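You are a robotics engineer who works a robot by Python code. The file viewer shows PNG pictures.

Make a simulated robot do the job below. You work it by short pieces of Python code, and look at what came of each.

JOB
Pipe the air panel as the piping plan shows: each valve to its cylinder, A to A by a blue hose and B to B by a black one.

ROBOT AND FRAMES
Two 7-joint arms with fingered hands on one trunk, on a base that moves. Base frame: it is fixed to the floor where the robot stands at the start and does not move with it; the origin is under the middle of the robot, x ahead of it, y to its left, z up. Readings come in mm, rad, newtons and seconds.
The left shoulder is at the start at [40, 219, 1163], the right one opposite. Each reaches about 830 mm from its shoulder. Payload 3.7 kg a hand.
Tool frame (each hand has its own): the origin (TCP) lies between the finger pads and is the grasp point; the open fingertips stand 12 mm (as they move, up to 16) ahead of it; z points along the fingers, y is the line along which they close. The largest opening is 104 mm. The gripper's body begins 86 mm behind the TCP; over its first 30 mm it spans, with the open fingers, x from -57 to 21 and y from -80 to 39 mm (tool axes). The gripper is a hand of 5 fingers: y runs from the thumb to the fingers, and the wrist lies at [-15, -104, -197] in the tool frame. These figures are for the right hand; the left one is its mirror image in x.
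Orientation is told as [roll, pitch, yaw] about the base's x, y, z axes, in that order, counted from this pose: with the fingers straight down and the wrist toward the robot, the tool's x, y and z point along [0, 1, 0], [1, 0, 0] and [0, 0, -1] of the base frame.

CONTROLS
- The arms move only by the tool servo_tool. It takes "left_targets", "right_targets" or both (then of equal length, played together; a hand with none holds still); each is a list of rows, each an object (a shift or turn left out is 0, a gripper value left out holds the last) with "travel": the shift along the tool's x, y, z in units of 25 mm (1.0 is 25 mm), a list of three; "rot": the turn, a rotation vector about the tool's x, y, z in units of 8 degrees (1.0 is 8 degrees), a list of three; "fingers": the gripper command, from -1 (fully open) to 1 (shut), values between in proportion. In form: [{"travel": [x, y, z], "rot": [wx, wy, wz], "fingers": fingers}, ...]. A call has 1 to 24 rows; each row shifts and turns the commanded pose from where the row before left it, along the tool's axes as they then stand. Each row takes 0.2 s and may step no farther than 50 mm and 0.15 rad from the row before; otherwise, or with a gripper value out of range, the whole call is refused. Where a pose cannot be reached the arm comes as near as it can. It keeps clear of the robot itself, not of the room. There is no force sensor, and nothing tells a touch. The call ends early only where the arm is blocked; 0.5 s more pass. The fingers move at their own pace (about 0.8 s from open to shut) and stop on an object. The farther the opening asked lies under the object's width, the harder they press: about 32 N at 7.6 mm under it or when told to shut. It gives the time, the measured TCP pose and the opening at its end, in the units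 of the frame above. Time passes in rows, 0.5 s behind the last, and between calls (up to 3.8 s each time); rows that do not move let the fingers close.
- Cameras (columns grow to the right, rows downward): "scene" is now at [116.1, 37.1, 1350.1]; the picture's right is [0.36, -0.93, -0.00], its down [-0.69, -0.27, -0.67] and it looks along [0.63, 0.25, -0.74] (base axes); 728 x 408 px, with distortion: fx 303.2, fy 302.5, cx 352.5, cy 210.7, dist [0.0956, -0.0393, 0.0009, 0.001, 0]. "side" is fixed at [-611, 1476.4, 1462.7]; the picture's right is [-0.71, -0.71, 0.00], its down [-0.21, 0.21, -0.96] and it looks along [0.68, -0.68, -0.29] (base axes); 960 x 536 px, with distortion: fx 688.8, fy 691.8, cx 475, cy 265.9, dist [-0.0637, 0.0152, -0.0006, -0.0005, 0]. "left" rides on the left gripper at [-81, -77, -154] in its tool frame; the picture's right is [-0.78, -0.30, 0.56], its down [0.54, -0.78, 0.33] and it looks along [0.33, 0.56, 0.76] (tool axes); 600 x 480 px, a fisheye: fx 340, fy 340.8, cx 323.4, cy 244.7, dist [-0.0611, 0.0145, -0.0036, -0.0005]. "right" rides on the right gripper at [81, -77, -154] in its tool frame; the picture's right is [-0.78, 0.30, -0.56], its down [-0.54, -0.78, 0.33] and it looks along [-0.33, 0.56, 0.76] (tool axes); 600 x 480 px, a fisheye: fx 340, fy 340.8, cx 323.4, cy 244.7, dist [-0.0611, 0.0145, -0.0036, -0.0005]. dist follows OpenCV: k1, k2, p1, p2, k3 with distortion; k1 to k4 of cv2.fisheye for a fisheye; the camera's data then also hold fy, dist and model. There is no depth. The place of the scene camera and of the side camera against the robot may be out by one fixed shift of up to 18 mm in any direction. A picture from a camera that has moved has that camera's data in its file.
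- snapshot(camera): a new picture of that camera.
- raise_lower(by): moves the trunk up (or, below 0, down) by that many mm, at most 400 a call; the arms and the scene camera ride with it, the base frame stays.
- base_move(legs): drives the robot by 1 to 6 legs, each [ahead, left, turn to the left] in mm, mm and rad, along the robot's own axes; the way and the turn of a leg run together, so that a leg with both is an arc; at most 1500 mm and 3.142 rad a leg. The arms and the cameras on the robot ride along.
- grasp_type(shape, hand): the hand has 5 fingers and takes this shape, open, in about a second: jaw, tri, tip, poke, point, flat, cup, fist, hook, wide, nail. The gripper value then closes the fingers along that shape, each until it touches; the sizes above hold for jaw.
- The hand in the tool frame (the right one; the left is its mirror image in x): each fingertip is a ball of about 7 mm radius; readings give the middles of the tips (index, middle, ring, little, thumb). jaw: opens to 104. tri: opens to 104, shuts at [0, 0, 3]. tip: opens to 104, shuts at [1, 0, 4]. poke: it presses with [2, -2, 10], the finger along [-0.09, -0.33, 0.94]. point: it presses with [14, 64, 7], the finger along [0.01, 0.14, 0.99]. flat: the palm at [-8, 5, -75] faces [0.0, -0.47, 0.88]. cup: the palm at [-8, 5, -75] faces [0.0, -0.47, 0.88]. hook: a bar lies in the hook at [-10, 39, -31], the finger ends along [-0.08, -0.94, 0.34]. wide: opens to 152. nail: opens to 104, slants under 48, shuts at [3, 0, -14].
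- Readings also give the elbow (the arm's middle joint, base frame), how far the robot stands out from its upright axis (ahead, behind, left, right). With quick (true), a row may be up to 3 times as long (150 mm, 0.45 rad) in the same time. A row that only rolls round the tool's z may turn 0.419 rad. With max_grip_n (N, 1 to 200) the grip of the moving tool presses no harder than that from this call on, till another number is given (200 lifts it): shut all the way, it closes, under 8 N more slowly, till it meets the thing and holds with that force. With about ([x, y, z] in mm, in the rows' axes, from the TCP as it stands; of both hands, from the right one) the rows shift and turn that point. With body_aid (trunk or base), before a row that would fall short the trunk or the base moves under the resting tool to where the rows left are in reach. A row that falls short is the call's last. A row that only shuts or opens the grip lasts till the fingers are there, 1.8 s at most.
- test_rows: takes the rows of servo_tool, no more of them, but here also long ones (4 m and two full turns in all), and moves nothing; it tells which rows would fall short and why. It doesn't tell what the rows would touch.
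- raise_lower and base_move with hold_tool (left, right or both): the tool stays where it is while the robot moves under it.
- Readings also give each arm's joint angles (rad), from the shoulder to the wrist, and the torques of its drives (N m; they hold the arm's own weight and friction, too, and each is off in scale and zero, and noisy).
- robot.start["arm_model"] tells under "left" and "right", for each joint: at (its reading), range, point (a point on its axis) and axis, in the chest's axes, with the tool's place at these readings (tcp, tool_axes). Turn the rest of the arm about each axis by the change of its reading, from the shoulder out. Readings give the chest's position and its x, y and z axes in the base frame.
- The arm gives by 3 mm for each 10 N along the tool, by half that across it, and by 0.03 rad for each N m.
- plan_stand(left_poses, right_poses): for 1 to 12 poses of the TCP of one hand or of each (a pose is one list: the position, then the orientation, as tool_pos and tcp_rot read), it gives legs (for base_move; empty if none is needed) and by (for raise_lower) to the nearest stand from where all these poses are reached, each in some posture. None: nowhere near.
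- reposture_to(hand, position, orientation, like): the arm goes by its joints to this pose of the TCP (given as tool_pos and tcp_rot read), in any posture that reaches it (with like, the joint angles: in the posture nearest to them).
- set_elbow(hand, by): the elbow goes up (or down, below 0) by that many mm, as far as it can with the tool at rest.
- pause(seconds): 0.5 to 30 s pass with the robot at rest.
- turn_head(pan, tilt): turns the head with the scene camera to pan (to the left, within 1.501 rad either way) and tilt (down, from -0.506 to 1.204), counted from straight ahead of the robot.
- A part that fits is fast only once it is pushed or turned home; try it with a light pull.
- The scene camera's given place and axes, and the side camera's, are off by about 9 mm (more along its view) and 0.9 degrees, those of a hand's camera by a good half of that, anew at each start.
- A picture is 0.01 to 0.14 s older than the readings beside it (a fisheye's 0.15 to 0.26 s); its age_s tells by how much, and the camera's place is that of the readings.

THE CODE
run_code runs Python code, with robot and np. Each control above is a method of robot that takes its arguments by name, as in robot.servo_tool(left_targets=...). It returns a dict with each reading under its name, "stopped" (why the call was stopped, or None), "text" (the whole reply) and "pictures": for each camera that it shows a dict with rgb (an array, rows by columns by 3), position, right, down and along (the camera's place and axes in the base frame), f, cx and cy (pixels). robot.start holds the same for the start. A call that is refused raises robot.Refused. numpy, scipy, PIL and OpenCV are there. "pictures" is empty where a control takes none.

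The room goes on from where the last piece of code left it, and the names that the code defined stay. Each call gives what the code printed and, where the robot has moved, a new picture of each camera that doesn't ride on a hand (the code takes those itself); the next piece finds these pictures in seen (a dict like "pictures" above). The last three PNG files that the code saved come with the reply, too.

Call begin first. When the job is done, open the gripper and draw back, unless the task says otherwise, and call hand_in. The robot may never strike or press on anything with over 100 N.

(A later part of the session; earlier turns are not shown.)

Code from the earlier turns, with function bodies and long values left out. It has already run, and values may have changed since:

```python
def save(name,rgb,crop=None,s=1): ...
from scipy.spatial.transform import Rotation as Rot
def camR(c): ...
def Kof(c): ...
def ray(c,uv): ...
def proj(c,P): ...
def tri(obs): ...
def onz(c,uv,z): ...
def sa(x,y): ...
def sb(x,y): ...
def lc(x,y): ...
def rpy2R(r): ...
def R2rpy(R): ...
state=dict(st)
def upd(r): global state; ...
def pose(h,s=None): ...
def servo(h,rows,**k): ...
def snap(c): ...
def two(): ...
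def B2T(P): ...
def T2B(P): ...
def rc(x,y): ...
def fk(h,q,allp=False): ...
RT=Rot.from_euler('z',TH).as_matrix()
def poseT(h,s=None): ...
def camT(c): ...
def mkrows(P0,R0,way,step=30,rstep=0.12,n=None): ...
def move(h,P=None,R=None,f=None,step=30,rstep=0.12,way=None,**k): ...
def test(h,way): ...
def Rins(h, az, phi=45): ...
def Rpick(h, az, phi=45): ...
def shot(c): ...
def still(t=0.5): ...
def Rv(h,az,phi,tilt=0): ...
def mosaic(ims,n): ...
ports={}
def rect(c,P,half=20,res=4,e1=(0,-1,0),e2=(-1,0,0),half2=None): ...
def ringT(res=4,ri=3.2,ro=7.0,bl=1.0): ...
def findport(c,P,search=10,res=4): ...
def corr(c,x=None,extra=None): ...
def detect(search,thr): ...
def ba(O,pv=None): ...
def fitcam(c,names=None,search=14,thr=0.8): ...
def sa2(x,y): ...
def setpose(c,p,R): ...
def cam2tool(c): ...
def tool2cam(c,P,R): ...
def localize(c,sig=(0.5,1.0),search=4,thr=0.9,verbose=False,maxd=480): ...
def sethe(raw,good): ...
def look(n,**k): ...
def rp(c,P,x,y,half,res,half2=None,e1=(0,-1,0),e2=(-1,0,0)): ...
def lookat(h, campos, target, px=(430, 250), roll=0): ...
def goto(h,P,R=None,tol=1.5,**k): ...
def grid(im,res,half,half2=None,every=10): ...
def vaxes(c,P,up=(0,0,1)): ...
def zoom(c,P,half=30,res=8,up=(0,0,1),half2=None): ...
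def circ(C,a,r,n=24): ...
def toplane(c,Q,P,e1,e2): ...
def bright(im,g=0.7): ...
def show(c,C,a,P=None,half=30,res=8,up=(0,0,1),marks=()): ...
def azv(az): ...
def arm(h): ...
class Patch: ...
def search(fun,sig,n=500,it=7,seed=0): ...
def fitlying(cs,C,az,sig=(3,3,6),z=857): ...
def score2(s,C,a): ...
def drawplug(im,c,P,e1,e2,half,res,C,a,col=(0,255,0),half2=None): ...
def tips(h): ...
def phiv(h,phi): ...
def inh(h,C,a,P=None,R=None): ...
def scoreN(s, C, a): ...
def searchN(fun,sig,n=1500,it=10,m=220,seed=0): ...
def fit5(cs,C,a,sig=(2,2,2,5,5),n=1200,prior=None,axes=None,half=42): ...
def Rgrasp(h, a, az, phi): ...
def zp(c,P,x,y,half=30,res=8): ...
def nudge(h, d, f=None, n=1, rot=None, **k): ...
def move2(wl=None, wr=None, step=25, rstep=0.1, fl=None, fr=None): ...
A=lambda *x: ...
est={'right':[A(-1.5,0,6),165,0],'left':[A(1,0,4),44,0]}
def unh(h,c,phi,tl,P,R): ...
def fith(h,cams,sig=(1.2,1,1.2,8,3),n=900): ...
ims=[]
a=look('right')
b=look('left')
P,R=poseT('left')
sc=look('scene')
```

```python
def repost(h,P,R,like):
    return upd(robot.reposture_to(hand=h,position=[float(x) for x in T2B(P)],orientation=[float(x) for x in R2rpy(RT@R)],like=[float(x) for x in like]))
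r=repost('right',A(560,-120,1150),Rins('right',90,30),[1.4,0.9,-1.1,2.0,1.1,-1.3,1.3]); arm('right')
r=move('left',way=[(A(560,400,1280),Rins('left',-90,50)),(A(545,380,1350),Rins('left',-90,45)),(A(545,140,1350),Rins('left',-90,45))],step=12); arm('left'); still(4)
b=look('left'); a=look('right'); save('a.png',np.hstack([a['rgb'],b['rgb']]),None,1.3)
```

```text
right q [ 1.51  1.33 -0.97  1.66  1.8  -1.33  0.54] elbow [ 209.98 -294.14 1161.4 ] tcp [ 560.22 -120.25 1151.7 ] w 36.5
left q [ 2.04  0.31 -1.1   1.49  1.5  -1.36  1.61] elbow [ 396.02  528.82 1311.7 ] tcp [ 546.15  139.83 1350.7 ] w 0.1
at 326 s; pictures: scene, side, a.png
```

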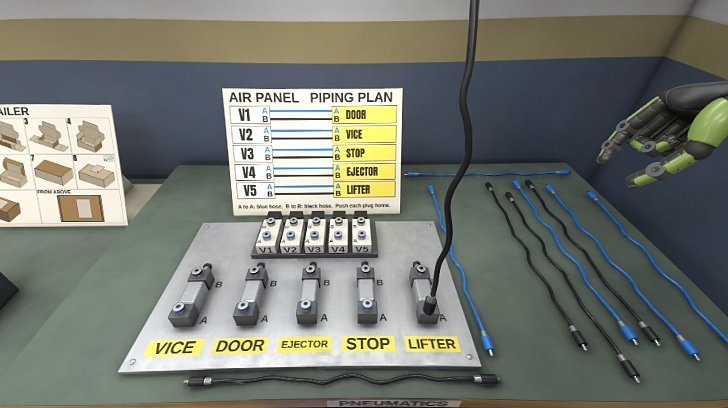

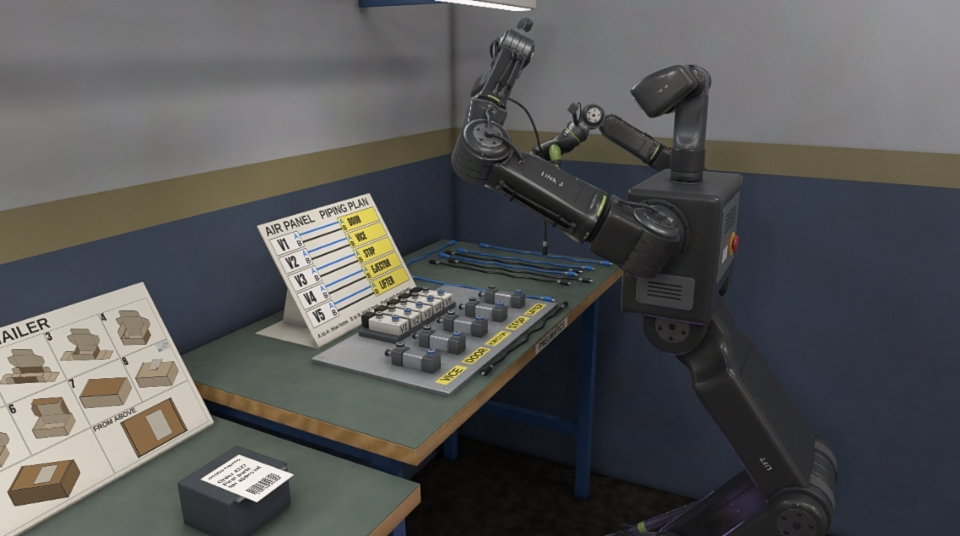

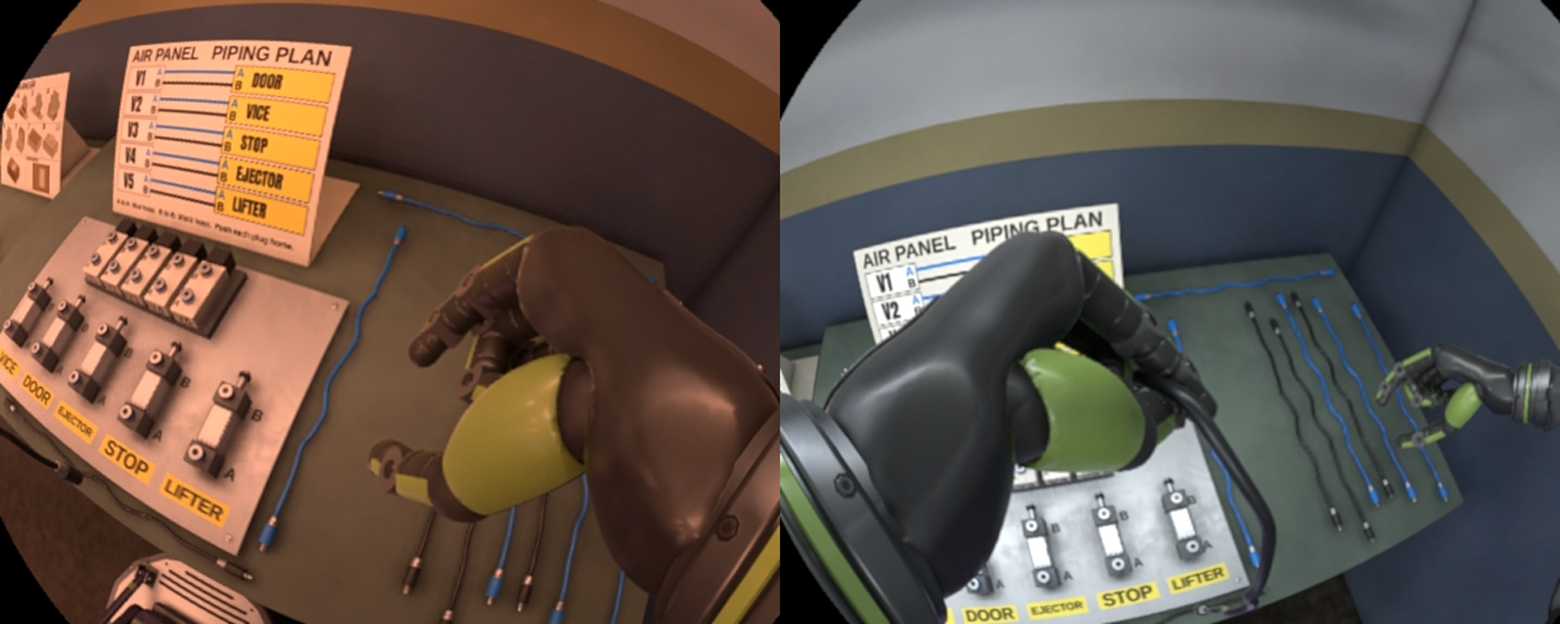

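```python
way=[(A(520,170,1330),Rins('left',-80,25)),(A(490,200,1290),Rins('left',-70,5))]
print(test('left',way)[:150])
r=move('left',way=way,step=10,rstep=0.05); arm('left'); still(4)
b=look('left'); a=look('right'); sc=look('scene'); save('a.png',np.hstack([a['rgb'],b['rgb']]),None,1.3)
```

```text
every row is in reach
left fingertips at the last pose, as now bent (base frame): [[409.0, 331.0, 1289.0], [401.0, 347.0, 1344.0], [387.0, 359.0, 1351
left q [ 2.46  0.16 -1.55  1.47  1.77 -1.79  1.66] elbow [ 326.34  479.12 1408.5 ] tcp [ 490.52  201.07 1290.  ] w 0.1
at 334 s; pictures: scene, side, a.png
```

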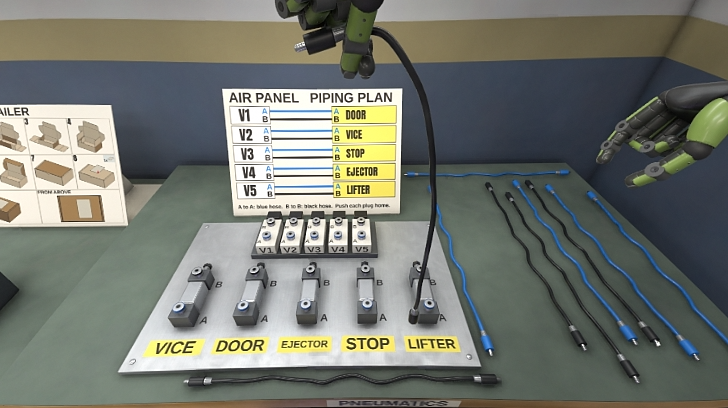

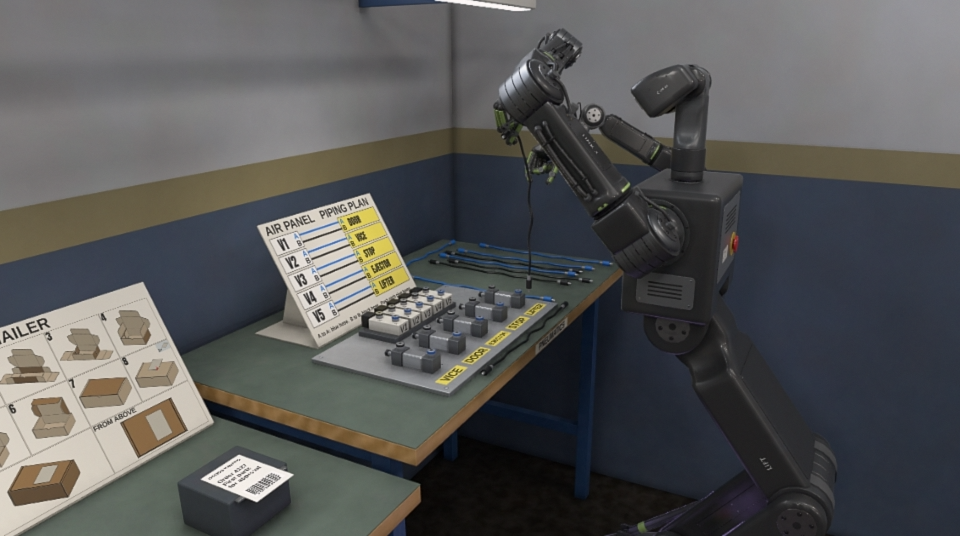

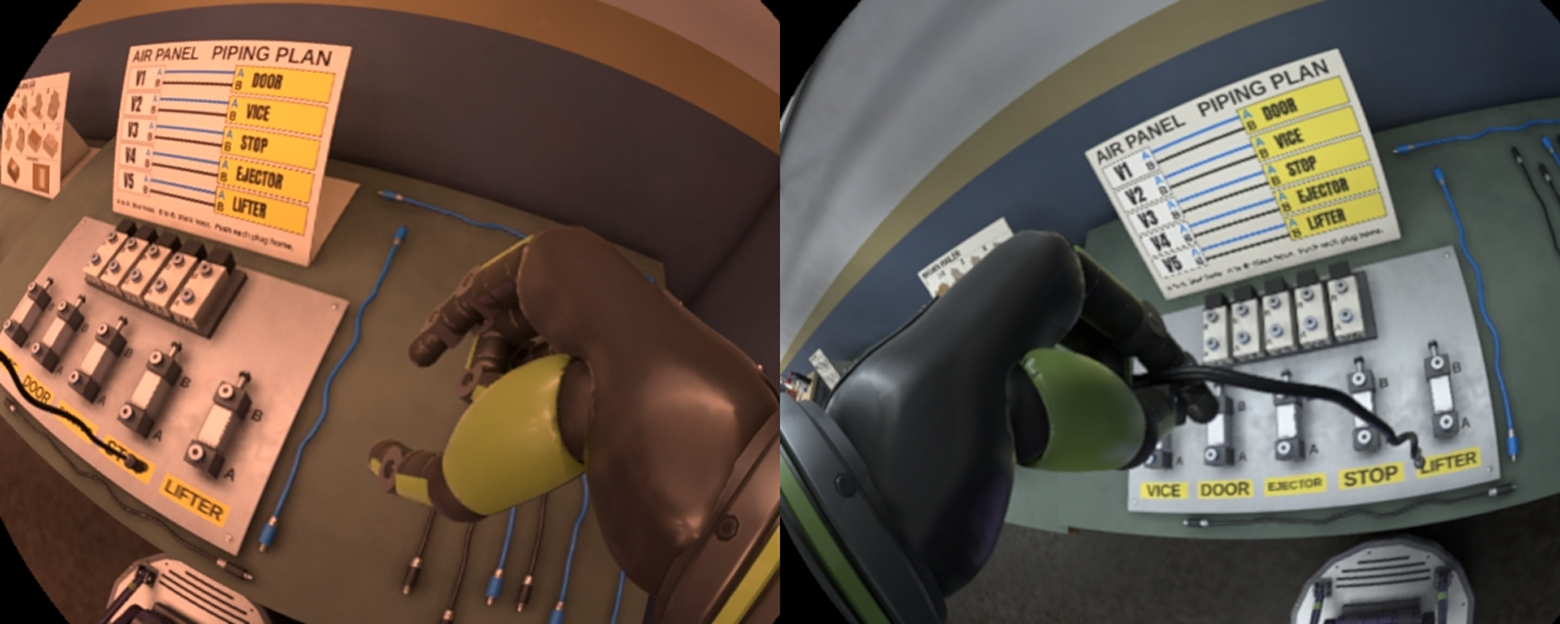

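```python
C,e=tri([(sc,(414,317)),(a,(137/1.3,465/1.3))]); C,ax,f=fit5([a,sc],C,[0,0,-1],(2,2,2,6,6)); print(C,ax,f,e)
P,R=poseT('left'); tip=C+20*ax
P1=P+A(470,35,885)-tip
r=move('left',P1,step=8); still(1)
P2=P1+A(0,3,-38); r=move('left',P2,step=8); print(P2)
Rl=Rins('left',-90,0)
way=[(A(P2[0]-3,P2[1]+70,P2[2]-35),Rins('left',-75,0)),(A(470,330,1090),Rins('left',-85,0)),(A(468,420,990),Rl),(A(468,465,900),Rl)]
print(test('left',way)[:150])
r=move('left',way=way,step=15); arm('left')
b=look('left'); save('a.png',b['rgb'],None,1.3)
```

```text
[483.6  115.63 936.95] [ 0.05 -0.06 -1.  ] [65, 78] [0.0, 0.0]
[ 475.84  124.57 1219.7 ]
every row is in reach
left fingertips at the last pose, as now bent (base frame): [[309.0, 579.0, 900.0], [308.0, 592.0, 959.0], [301.0, 608.0, 966.0]
left q [ 1.8   1.22 -2.12  2.44  0.7  -1.15  1.46] elbow [ 250.15  738.85 1179.7 ] tcp [469.85 466.93 898.8 ] w 0.1
at 348 s; pictures: scene, side, a.png
```

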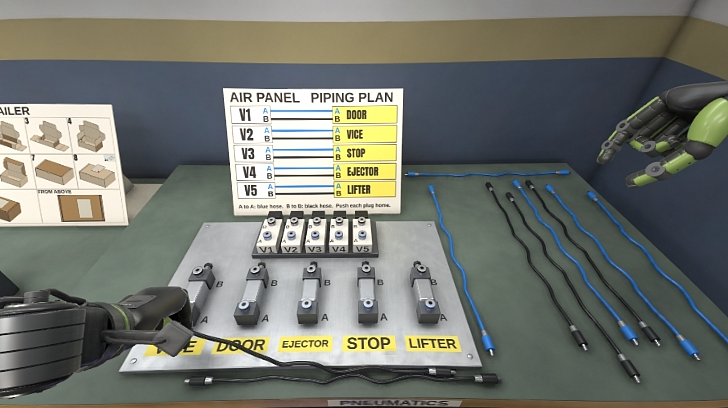

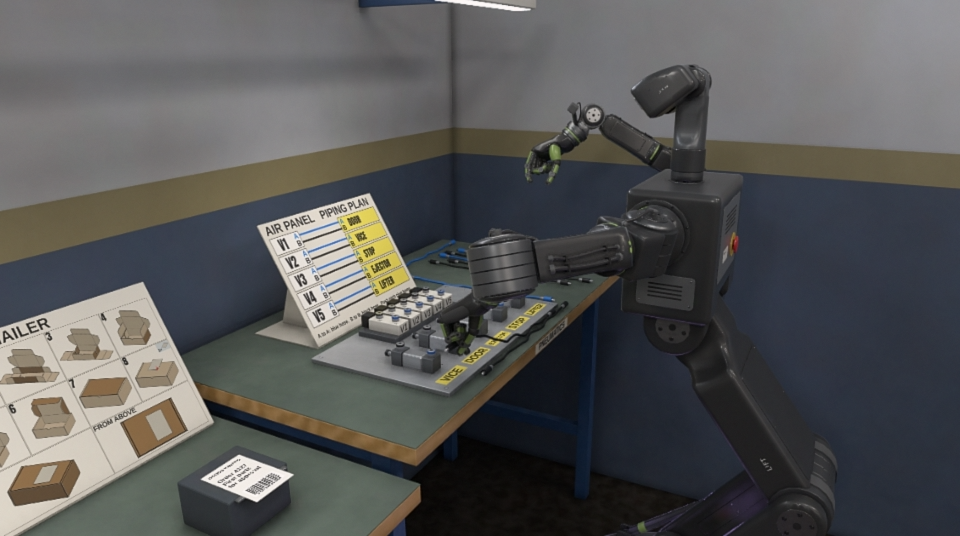

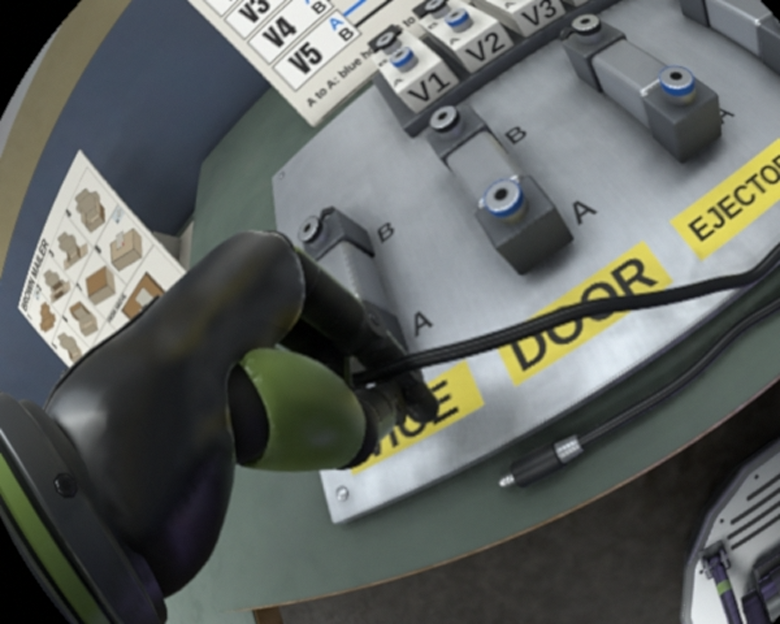

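```python
way=[(A(468,420,1000),Rl),(A(470,330,1130),Rins('left',-85,0)),(A(480,230,1280),Rins('left',-75,5)),(A(520,260,1330),Rins('left',-70,10)),(A(600,330,1350),Rins('left',-70,10))]
print(test('left',way)[:150])
r=move('left',way=way,step=12); arm('left')
goto('right',A(600,110,1010),Rins('right',90,45),f=0.4); arm('right'); still(8)
a=look('right',verbose=True); sc=look('scene'); save('a.png',a['rgb'],None,1.5)
```

```text
every row is in reach
left fingertips at the last pose, as now bent (base frame): [[475.0, 486.0, 1352.0], [462.0, 505.0, 1407.0], [450.0, 518.0, 1411
left q [ 2.43  0.36 -1.64  1.17  1.68 -1.7   1.19] elbow [ 326.95  543.04 1390.4 ] tcp [ 597.85  331.18 1350.4 ] w 0.1
right q [ 1.22  1.02 -1.19  1.95  1.27 -0.74  1.21] elbow [ 291.22 -252.79 1102.8 ] tcp [ 600.92  108.97 1010.4 ] w 31.3
right 17 ports, corr [ 0.61 -0.19 -0.14 -0.83 -0.33 -0.1 ] rms px 0.05
at 372 s; pictures: scene, side, a.png
```

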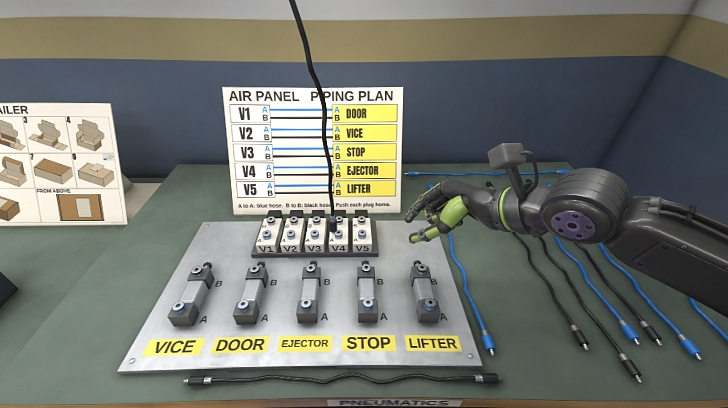

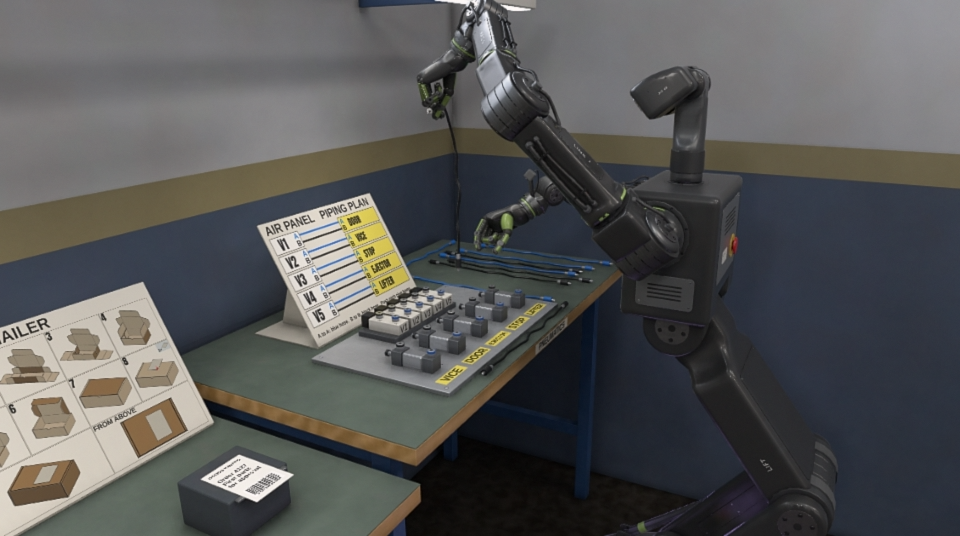

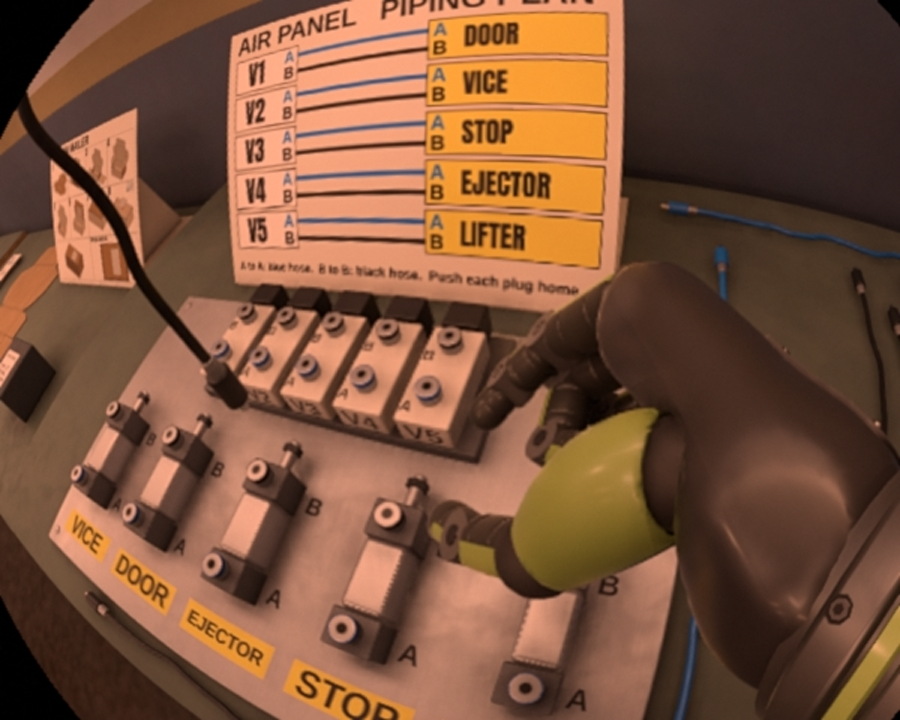

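```python
r=upd(robot.turn_head(pan=0,tilt=-0.2)); up=corr(shot('scene')); sd=shot('side'); r=upd(robot.turn_head(pan=0,tilt=0.7))
save('a.png',up['rgb'],None,1.5)
C,e=tri([(sc,(333,225)),(a,(228/1.5,387/1.5))]); C,ax,f=fit5([a,sc],C,[0,0,-1],(2,2,2,6,6)); print(C,ax,f,e)
save('b.png',np.hstack([show(c,C,ax,res=5) for c in(a,sc)]))
```

```text
[ 609.07  241.75 1006.95] [-0.01 -0.02 -1.  ] [90, 79] [0.1, 0.1]
at 375 s; pictures: scene, side, a.png, b.png
```

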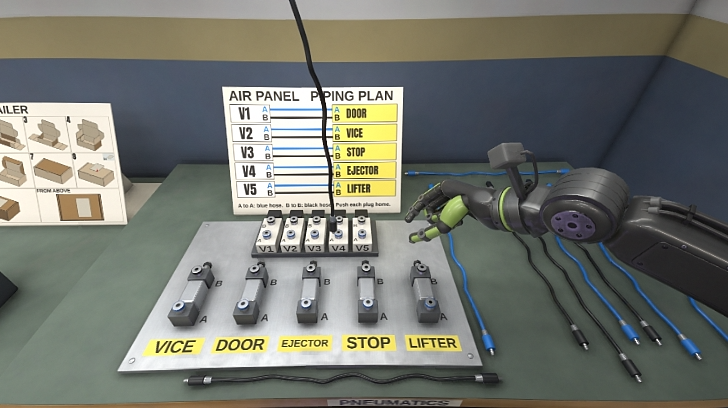

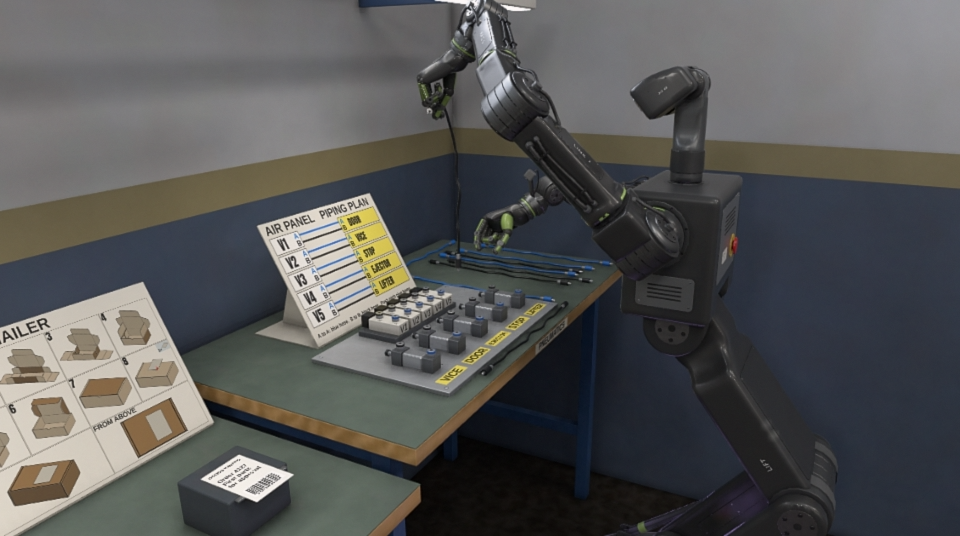

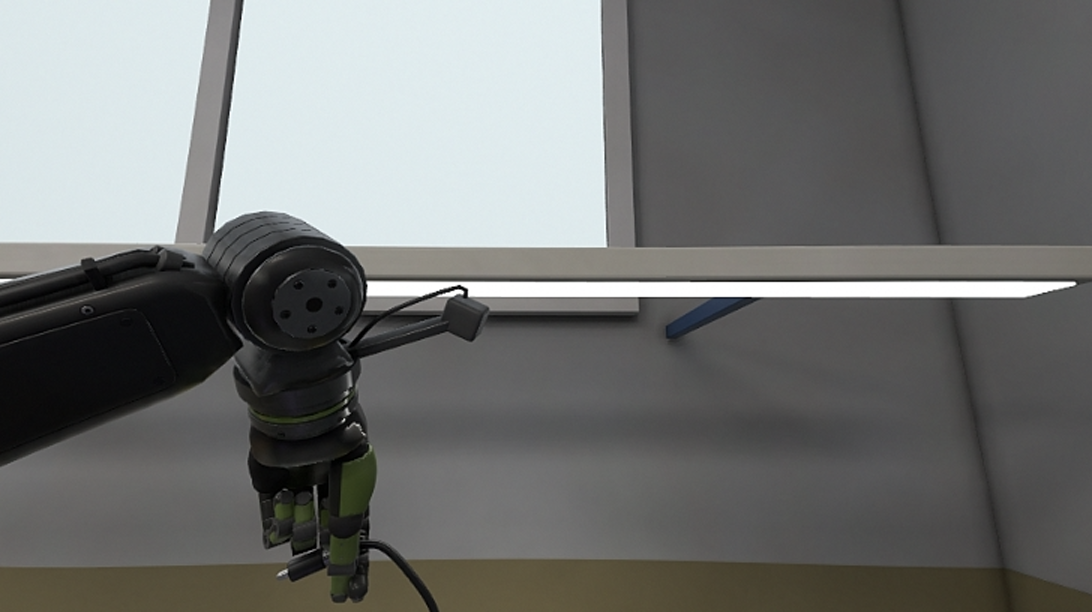

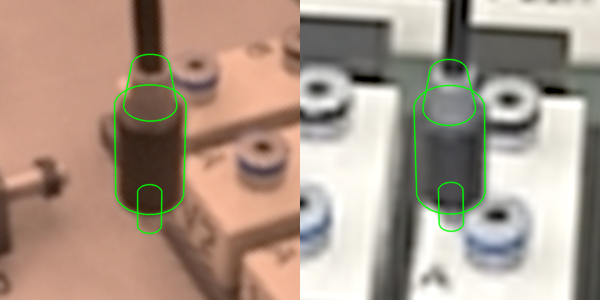

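```python
print('lamp',tri([(up,(1090/1.5,282/1.5)),(sd,(535,9))]))
def held(h):
    F=np.array(state[h+'_fingertips']); return F[0,1]-F[4,1]
def airgrasp(h,C,ax,az,phi=45,others=('scene',),back=1.0,zoff=3.8):
    ims=[]
    Rg=Rgrasp(h,ax,az,phi); hv=Rg@(np.array([np.cos(np.radians(phi))*(1 if h=='right' else -1),0,np.sin(np.radians(phi))]))
    G=C-back*ax-Rg@A(0,0,zoff)
    goto(h,G-28*hv,Rg,f=0.42,tol=3); 
    cams=[look(h)]+[look(o) for o in others]; P,R=cam2tool(cams[0])
    C,ax,f=fit5(cams,C,ax,(2,2,1,3,3)); print('near',C,inh(h,C,ax,P,R),f); ims.append(np.vstack([show(c,C,ax,half=32,res=5) for c in cams]))
    G=C-back*ax-R@A(0,0,zoff); nudge(h,G-P,n=3)
    for i in range(3):
        cams=[look(h)]+[look(o) for o in others]; P,R=cam2tool(cams[0])
        C,ax,f=fit5(cams,C,ax,(.8,.8,.4,1.5,1.5),500); G=C-back*ax-R@A(0,0,zoff); e=G-P; print('in',C,inh(h,C,ax,P,R),f)
        if np.linalg.norm(e)<1.0: break
        nudge(h,e*0.9)
    ims.append(np.vstack([show(c,C,ax,half=32,res=5) for c in cams]))
    servo(h,[{'fingers':0.58},{'fingers':0.72}]); servo(h,[{'fingers':1}])
    cams=[look(h)]+[look(o) for o in others]; P,R=cam2tool(cams[0]); est[h]=list(inh(h,C,ax,P,R))
    ims.append(np.vstack([show(c,C,ax,half=32,res=5) for c in cams])); print('closed',tips(h)[0].ravel(),state[h+'_grip_width'])
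    save('g.png',np.hstack(ims)); return C,ax
C,ax=airgrasp('right',C,ax,90)
```

```text
lamp (array([ 676.35, -330.36, 1598.93]), [2.7, 1.4])
near [ 609.26  241.81 1006.72] (array([19.7 , -0.97, 26.  ]), 43.0, -0.9) [70, 80]
in [ 608.78  241.38 1007.81] (array([ 1.9 , -1.52,  4.88]), 46.9, -0.2) [71, 54]
in [ 609.03  241.46 1007.38] (array([ 0.46, -0.62,  3.94]), 46.8, -0.4) [69, 54]
in [ 608.8   241.69 1007.53] (array([-2.55,  1.99,  4.35]), 46.2, -0.2) [60, 57]
closed [ 1.6 11.6  2.2  0.4 -8.8  1.1] 14.0
at 382 s; pictures: scene, side, g.png
```

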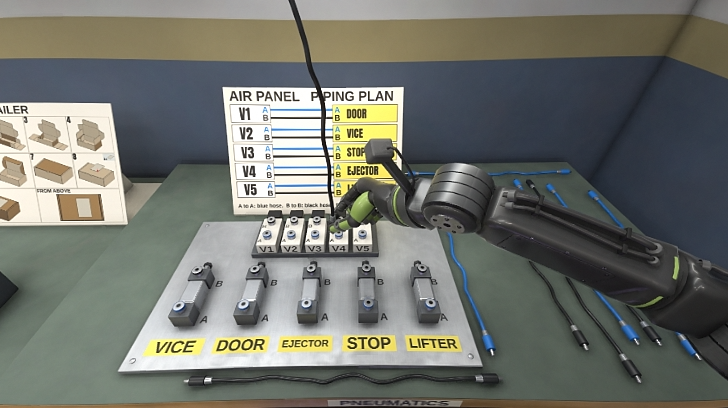

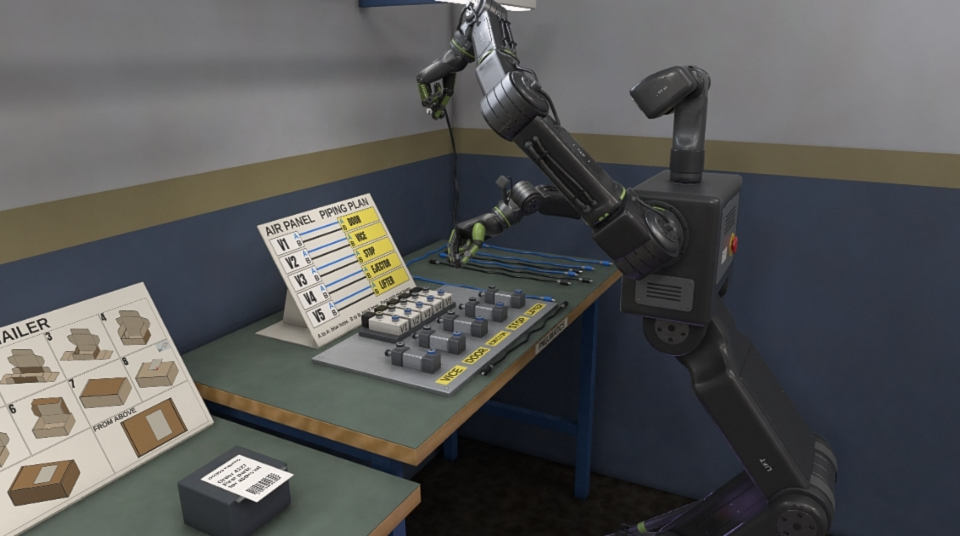

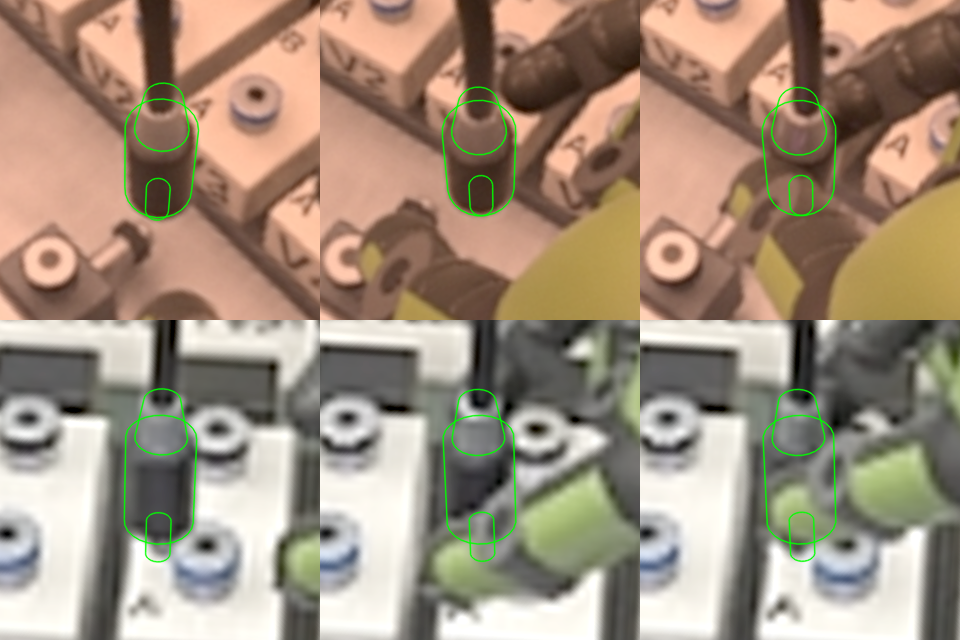

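```python
Rr=Rins('right',90,45); T=ports['V1B']
wl=[(A(620,480,1240),Rins('left',-70,25)),(A(640,560,1090),Rins('left',-65,45)),(A(660,555,1000),Rins('left',-65,55))]
wr=[(A(650,290,1005),Rr),(A(710,360,985),Rr),(T+A(0,-2,45),Rr)]
print(test('left',wl)[:120],test('right',wr)[:120])
move2(wl,wr,step=20); arm('left'); arm('right'); still()
cams=[look('right',verbose=True),look('left',verbose=True),look('scene')]
C,ax,f,vis=fith('right',cams,(1.2,1.2,1.2,5,3)); print(C,ax,est['right'],f,'tip-port',C+20*ax-T)
save('a.png',np.hstack([show(c,C,ax,P=T+A(0,0,25),half=40,res=6,marks=[T]) for c in cams])); save('b.png',cams[1]['rgb'],None,1.3)
```

```text
every row is in reach
left fingertips at the last pose, as now bent (base frame): [[468.0, 716.0, 1003.0], [433.0, 759.0 every row is in reach
right fingertips at the last pose, as now bent (base frame): [[600.0, 588.0, 954.0], [601.0, 536.0
left q [ 1.58  1.34 -1.78  1.74  1.52 -0.28  1.2 ] elbow [ 217.52  754.57 1160.  ] tcp [659.18 551.26 997.3 ] w 0.6
right q [ 1.28  0.04 -1.29  0.98  1.   -0.66  1.24] elbow [ 426.45   16.12 1076.  ] tcp [733.45 383.41 955.9 ] w 13.1
right 3 ports, corr [ 0.76  0.68 -0.05 -0.33 -1.01  0.23] rms px 0.14
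left 12 ports, corr [-0.42  0.11 -0.01  0.57 -0.04  0.92] rms px 0.07
[735.47 387.88 950.56] [-0.13  0.18 -0.97] [array([-1.17,  0.32,  6.45]), 34.2, -7.6] [42, 48, 70] tip-port [-2.01  4.31 19.83]
at 389 s; pictures: scene, side, a.png, b.png
```

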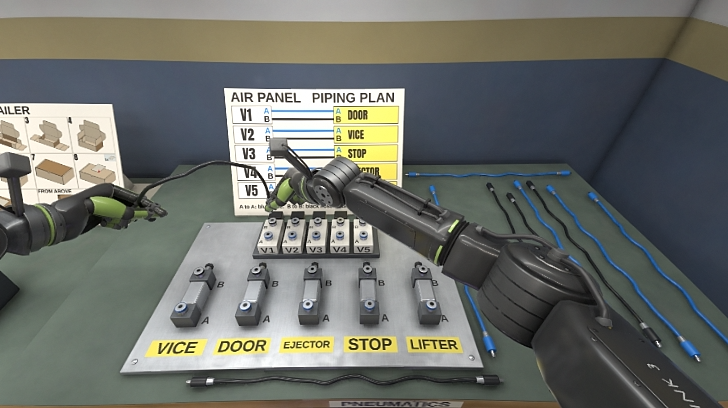

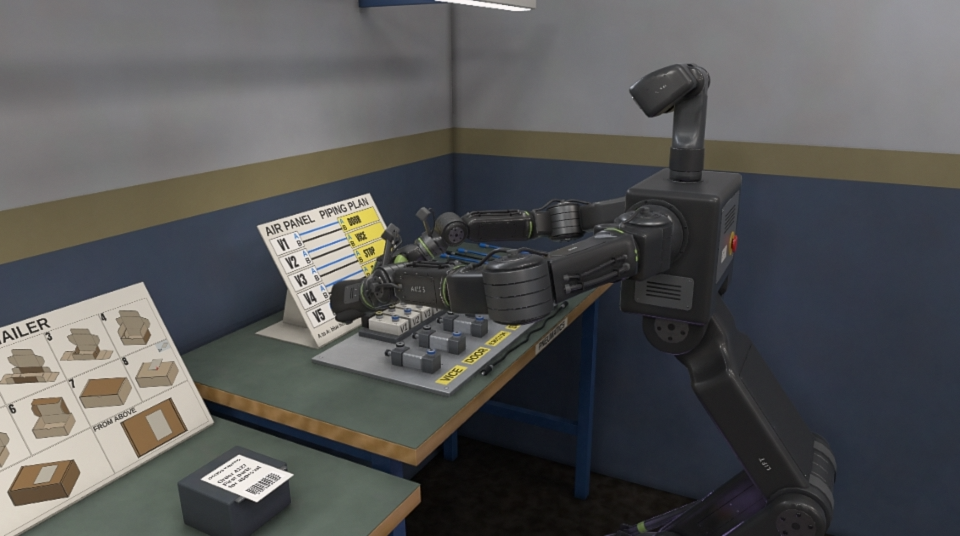

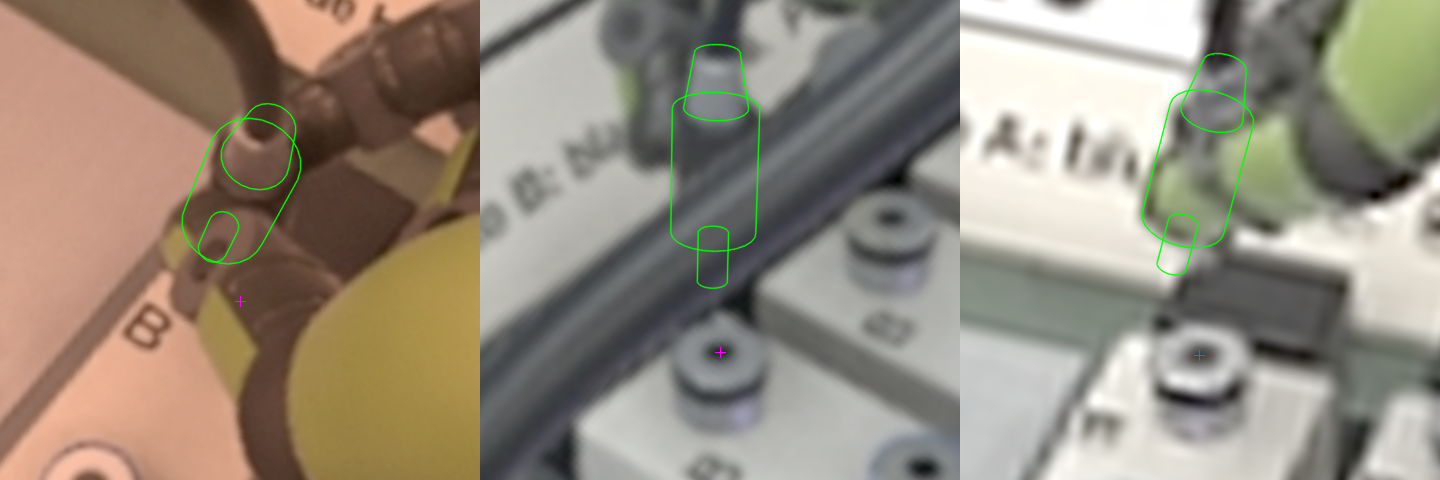

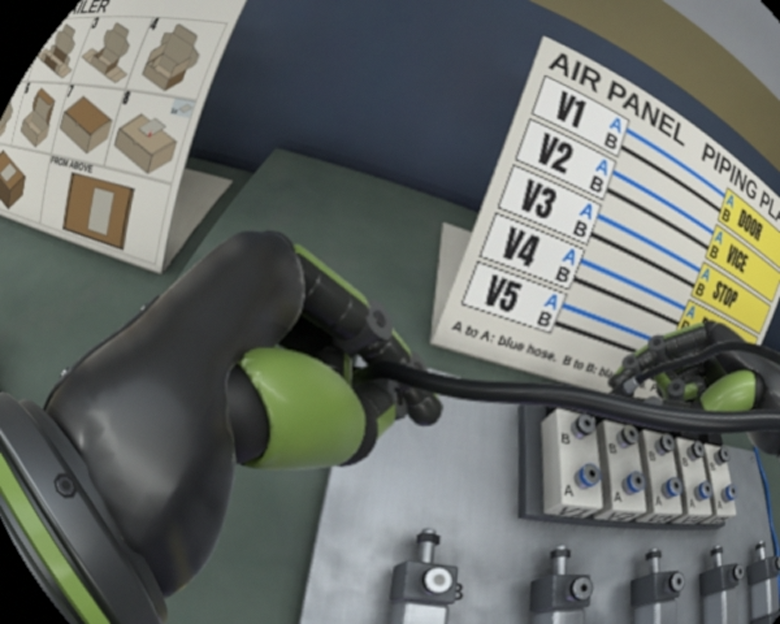

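```python
move('left',A(650,580,965),Rins('left',-72,62)); arm('left')
cams=[look('right'),look('left',verbose=True),look('scene')]
C,ax,f,vis=fith('right',cams,(1,1,1,5,3)); print(C,ax,est['right'],f,'tip-port',C+20*ax-T,tips('right')[0].ravel())
save('a.png',np.hstack([show(c,C,ax,P=T+A(0,0,25),half=40,res=6,marks=[T]) for c in cams])); save('b.png',cams[1]['rgb'],None,1.0)
```

```text
left q [ 1.07  1.34 -1.34  1.53  2.61 -0.35  0.01] elbow [ 209.23  752.09 1124.6 ] tcp [650.17 579.95 965.7 ] w 0.3
left 10 ports, corr [-0.4   0.13 -0.44  0.8  -0.07 -0.36] rms px 0.07
[735.31 388.27 950.77] [-0.13  0.19 -0.97] [array([-0.73,  0.13,  6.52]), 33.6, -7.8] [42, 87, 68] tip-port [-2.23  4.86 20.07] [  0.9  10.7   3.4   0.3 -10.3   1.1]
at 392 s; pictures: scene, side, a.png, b.png
```

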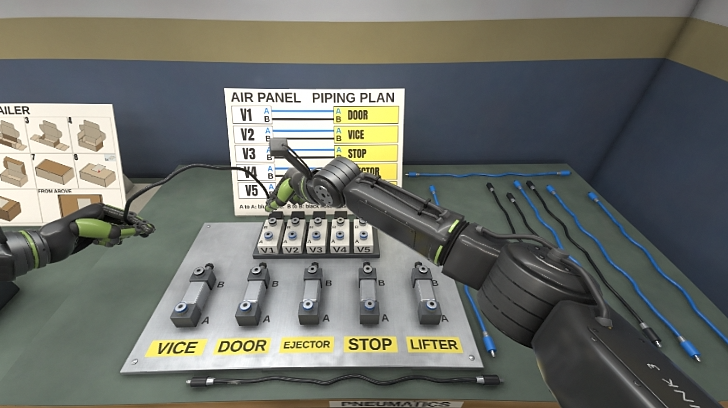

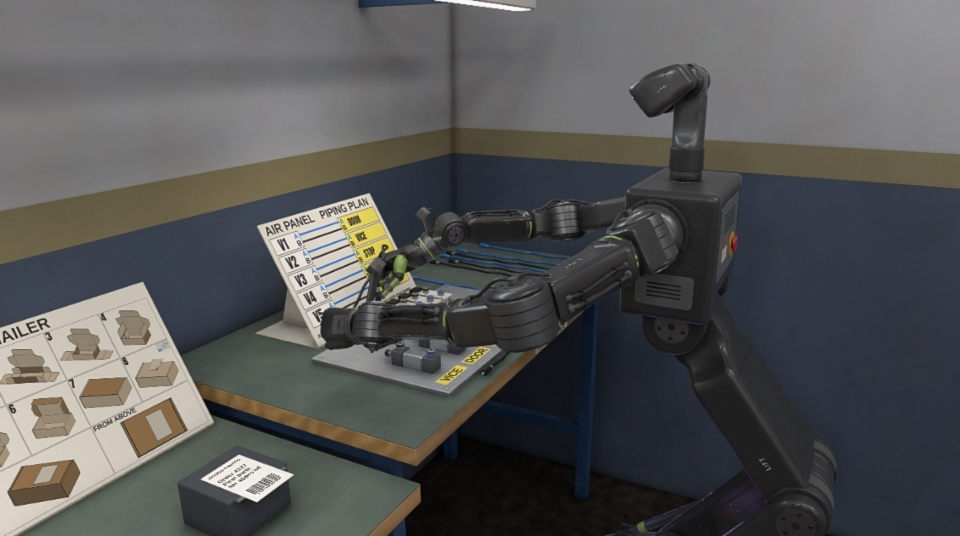

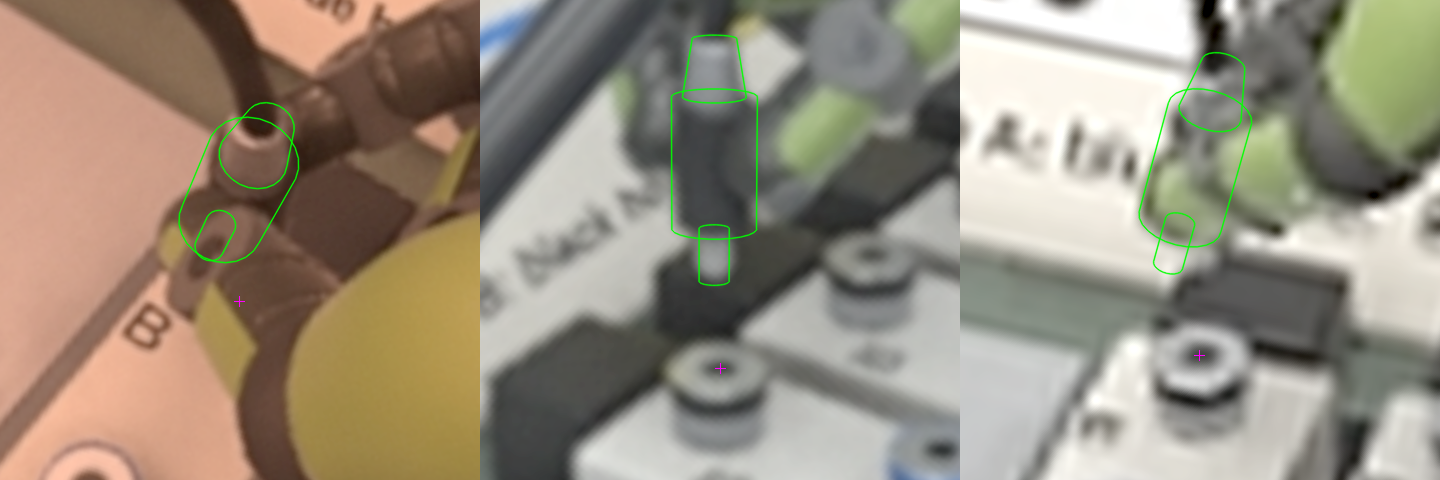

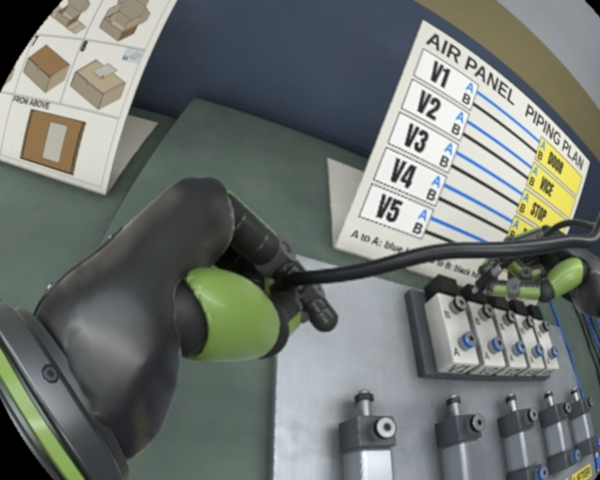

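```python
def step_to(h,cams,C,ax,goal,rot=True,gain=1.0,n=None):
    own=[c for c in cams if c['name']==h][0]; P,R=cam2tool(own)
    v=np.cross(ax,[0,0,-1.]); rv=v/(np.linalg.norm(v)+1e-9)*np.arcsin(min(1,np.linalg.norm(v)))*(1 if rot else 0)
    tip=P+Rot.from_rotvec(rv).as_matrix()@(C+20*ax-P); d=(goal-tip)*gain
    P0,R0=poseT(h); rows=mkrows(P0,R0,[(P0+d,Rot.from_rotvec(rv).as_matrix()@R0)],8,0.08,n)
    return servo(h,rows)
ims=[]
for i,hh in enumerate((8,3,3)):
    step_to('right',cams,C,ax,T+A(0,0,hh),rot=(i<2))
    cams=[look('right'),look('left'),look('scene')]
    C,ax,f,vis=fith('right',cams,(.8,.8,.8,3,2),600); print(state['time'],ax,est['right'],f,'tip-port',C+20*ax-T, cam2tool(cams[0])[0]-poseT('right')[0])
    ims.append(np.hstack([show(c,C,ax,P=T+A(0,0,18),half=30,res=6,marks=[T]) for c in cams]))
save('a.png',np.vstack(ims)); arm('right')
```

```text
392.9 [ 0.01 -0.09 -1.  ] [array([-1.22,  0.69,  5.89]), 39.3, -6.6] [42, 61, 52] tip-port [ 0.19 -2.02  8.43] [-0.51  0.39  0.92]
394.0 [ 0.05 -0.01 -1.  ] [array([-0.79,  1.44,  5.12]), 39.6, -4.1] [40, 67, 53] tip-port [ 1.47 -1.1   2.62] [ 1.04 -1.45 -0.89]
394.6 [ 0.05  0.01 -1.  ] [array([-1.24,  1.11,  5.28]), 39.0, -4.1] [41, 68, 49] tip-port [-0.09 -0.42  3.35] [0.1  0.48 0.37]
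right q [ 1.28  0.04 -1.37  1.05  0.78 -0.66  1.38] elbow [ 424.73   16.65 1072.5 ] tcp [732.01 383.85 938.9 ] w 13.0
at 395 s; pictures: scene, side, a.png
```

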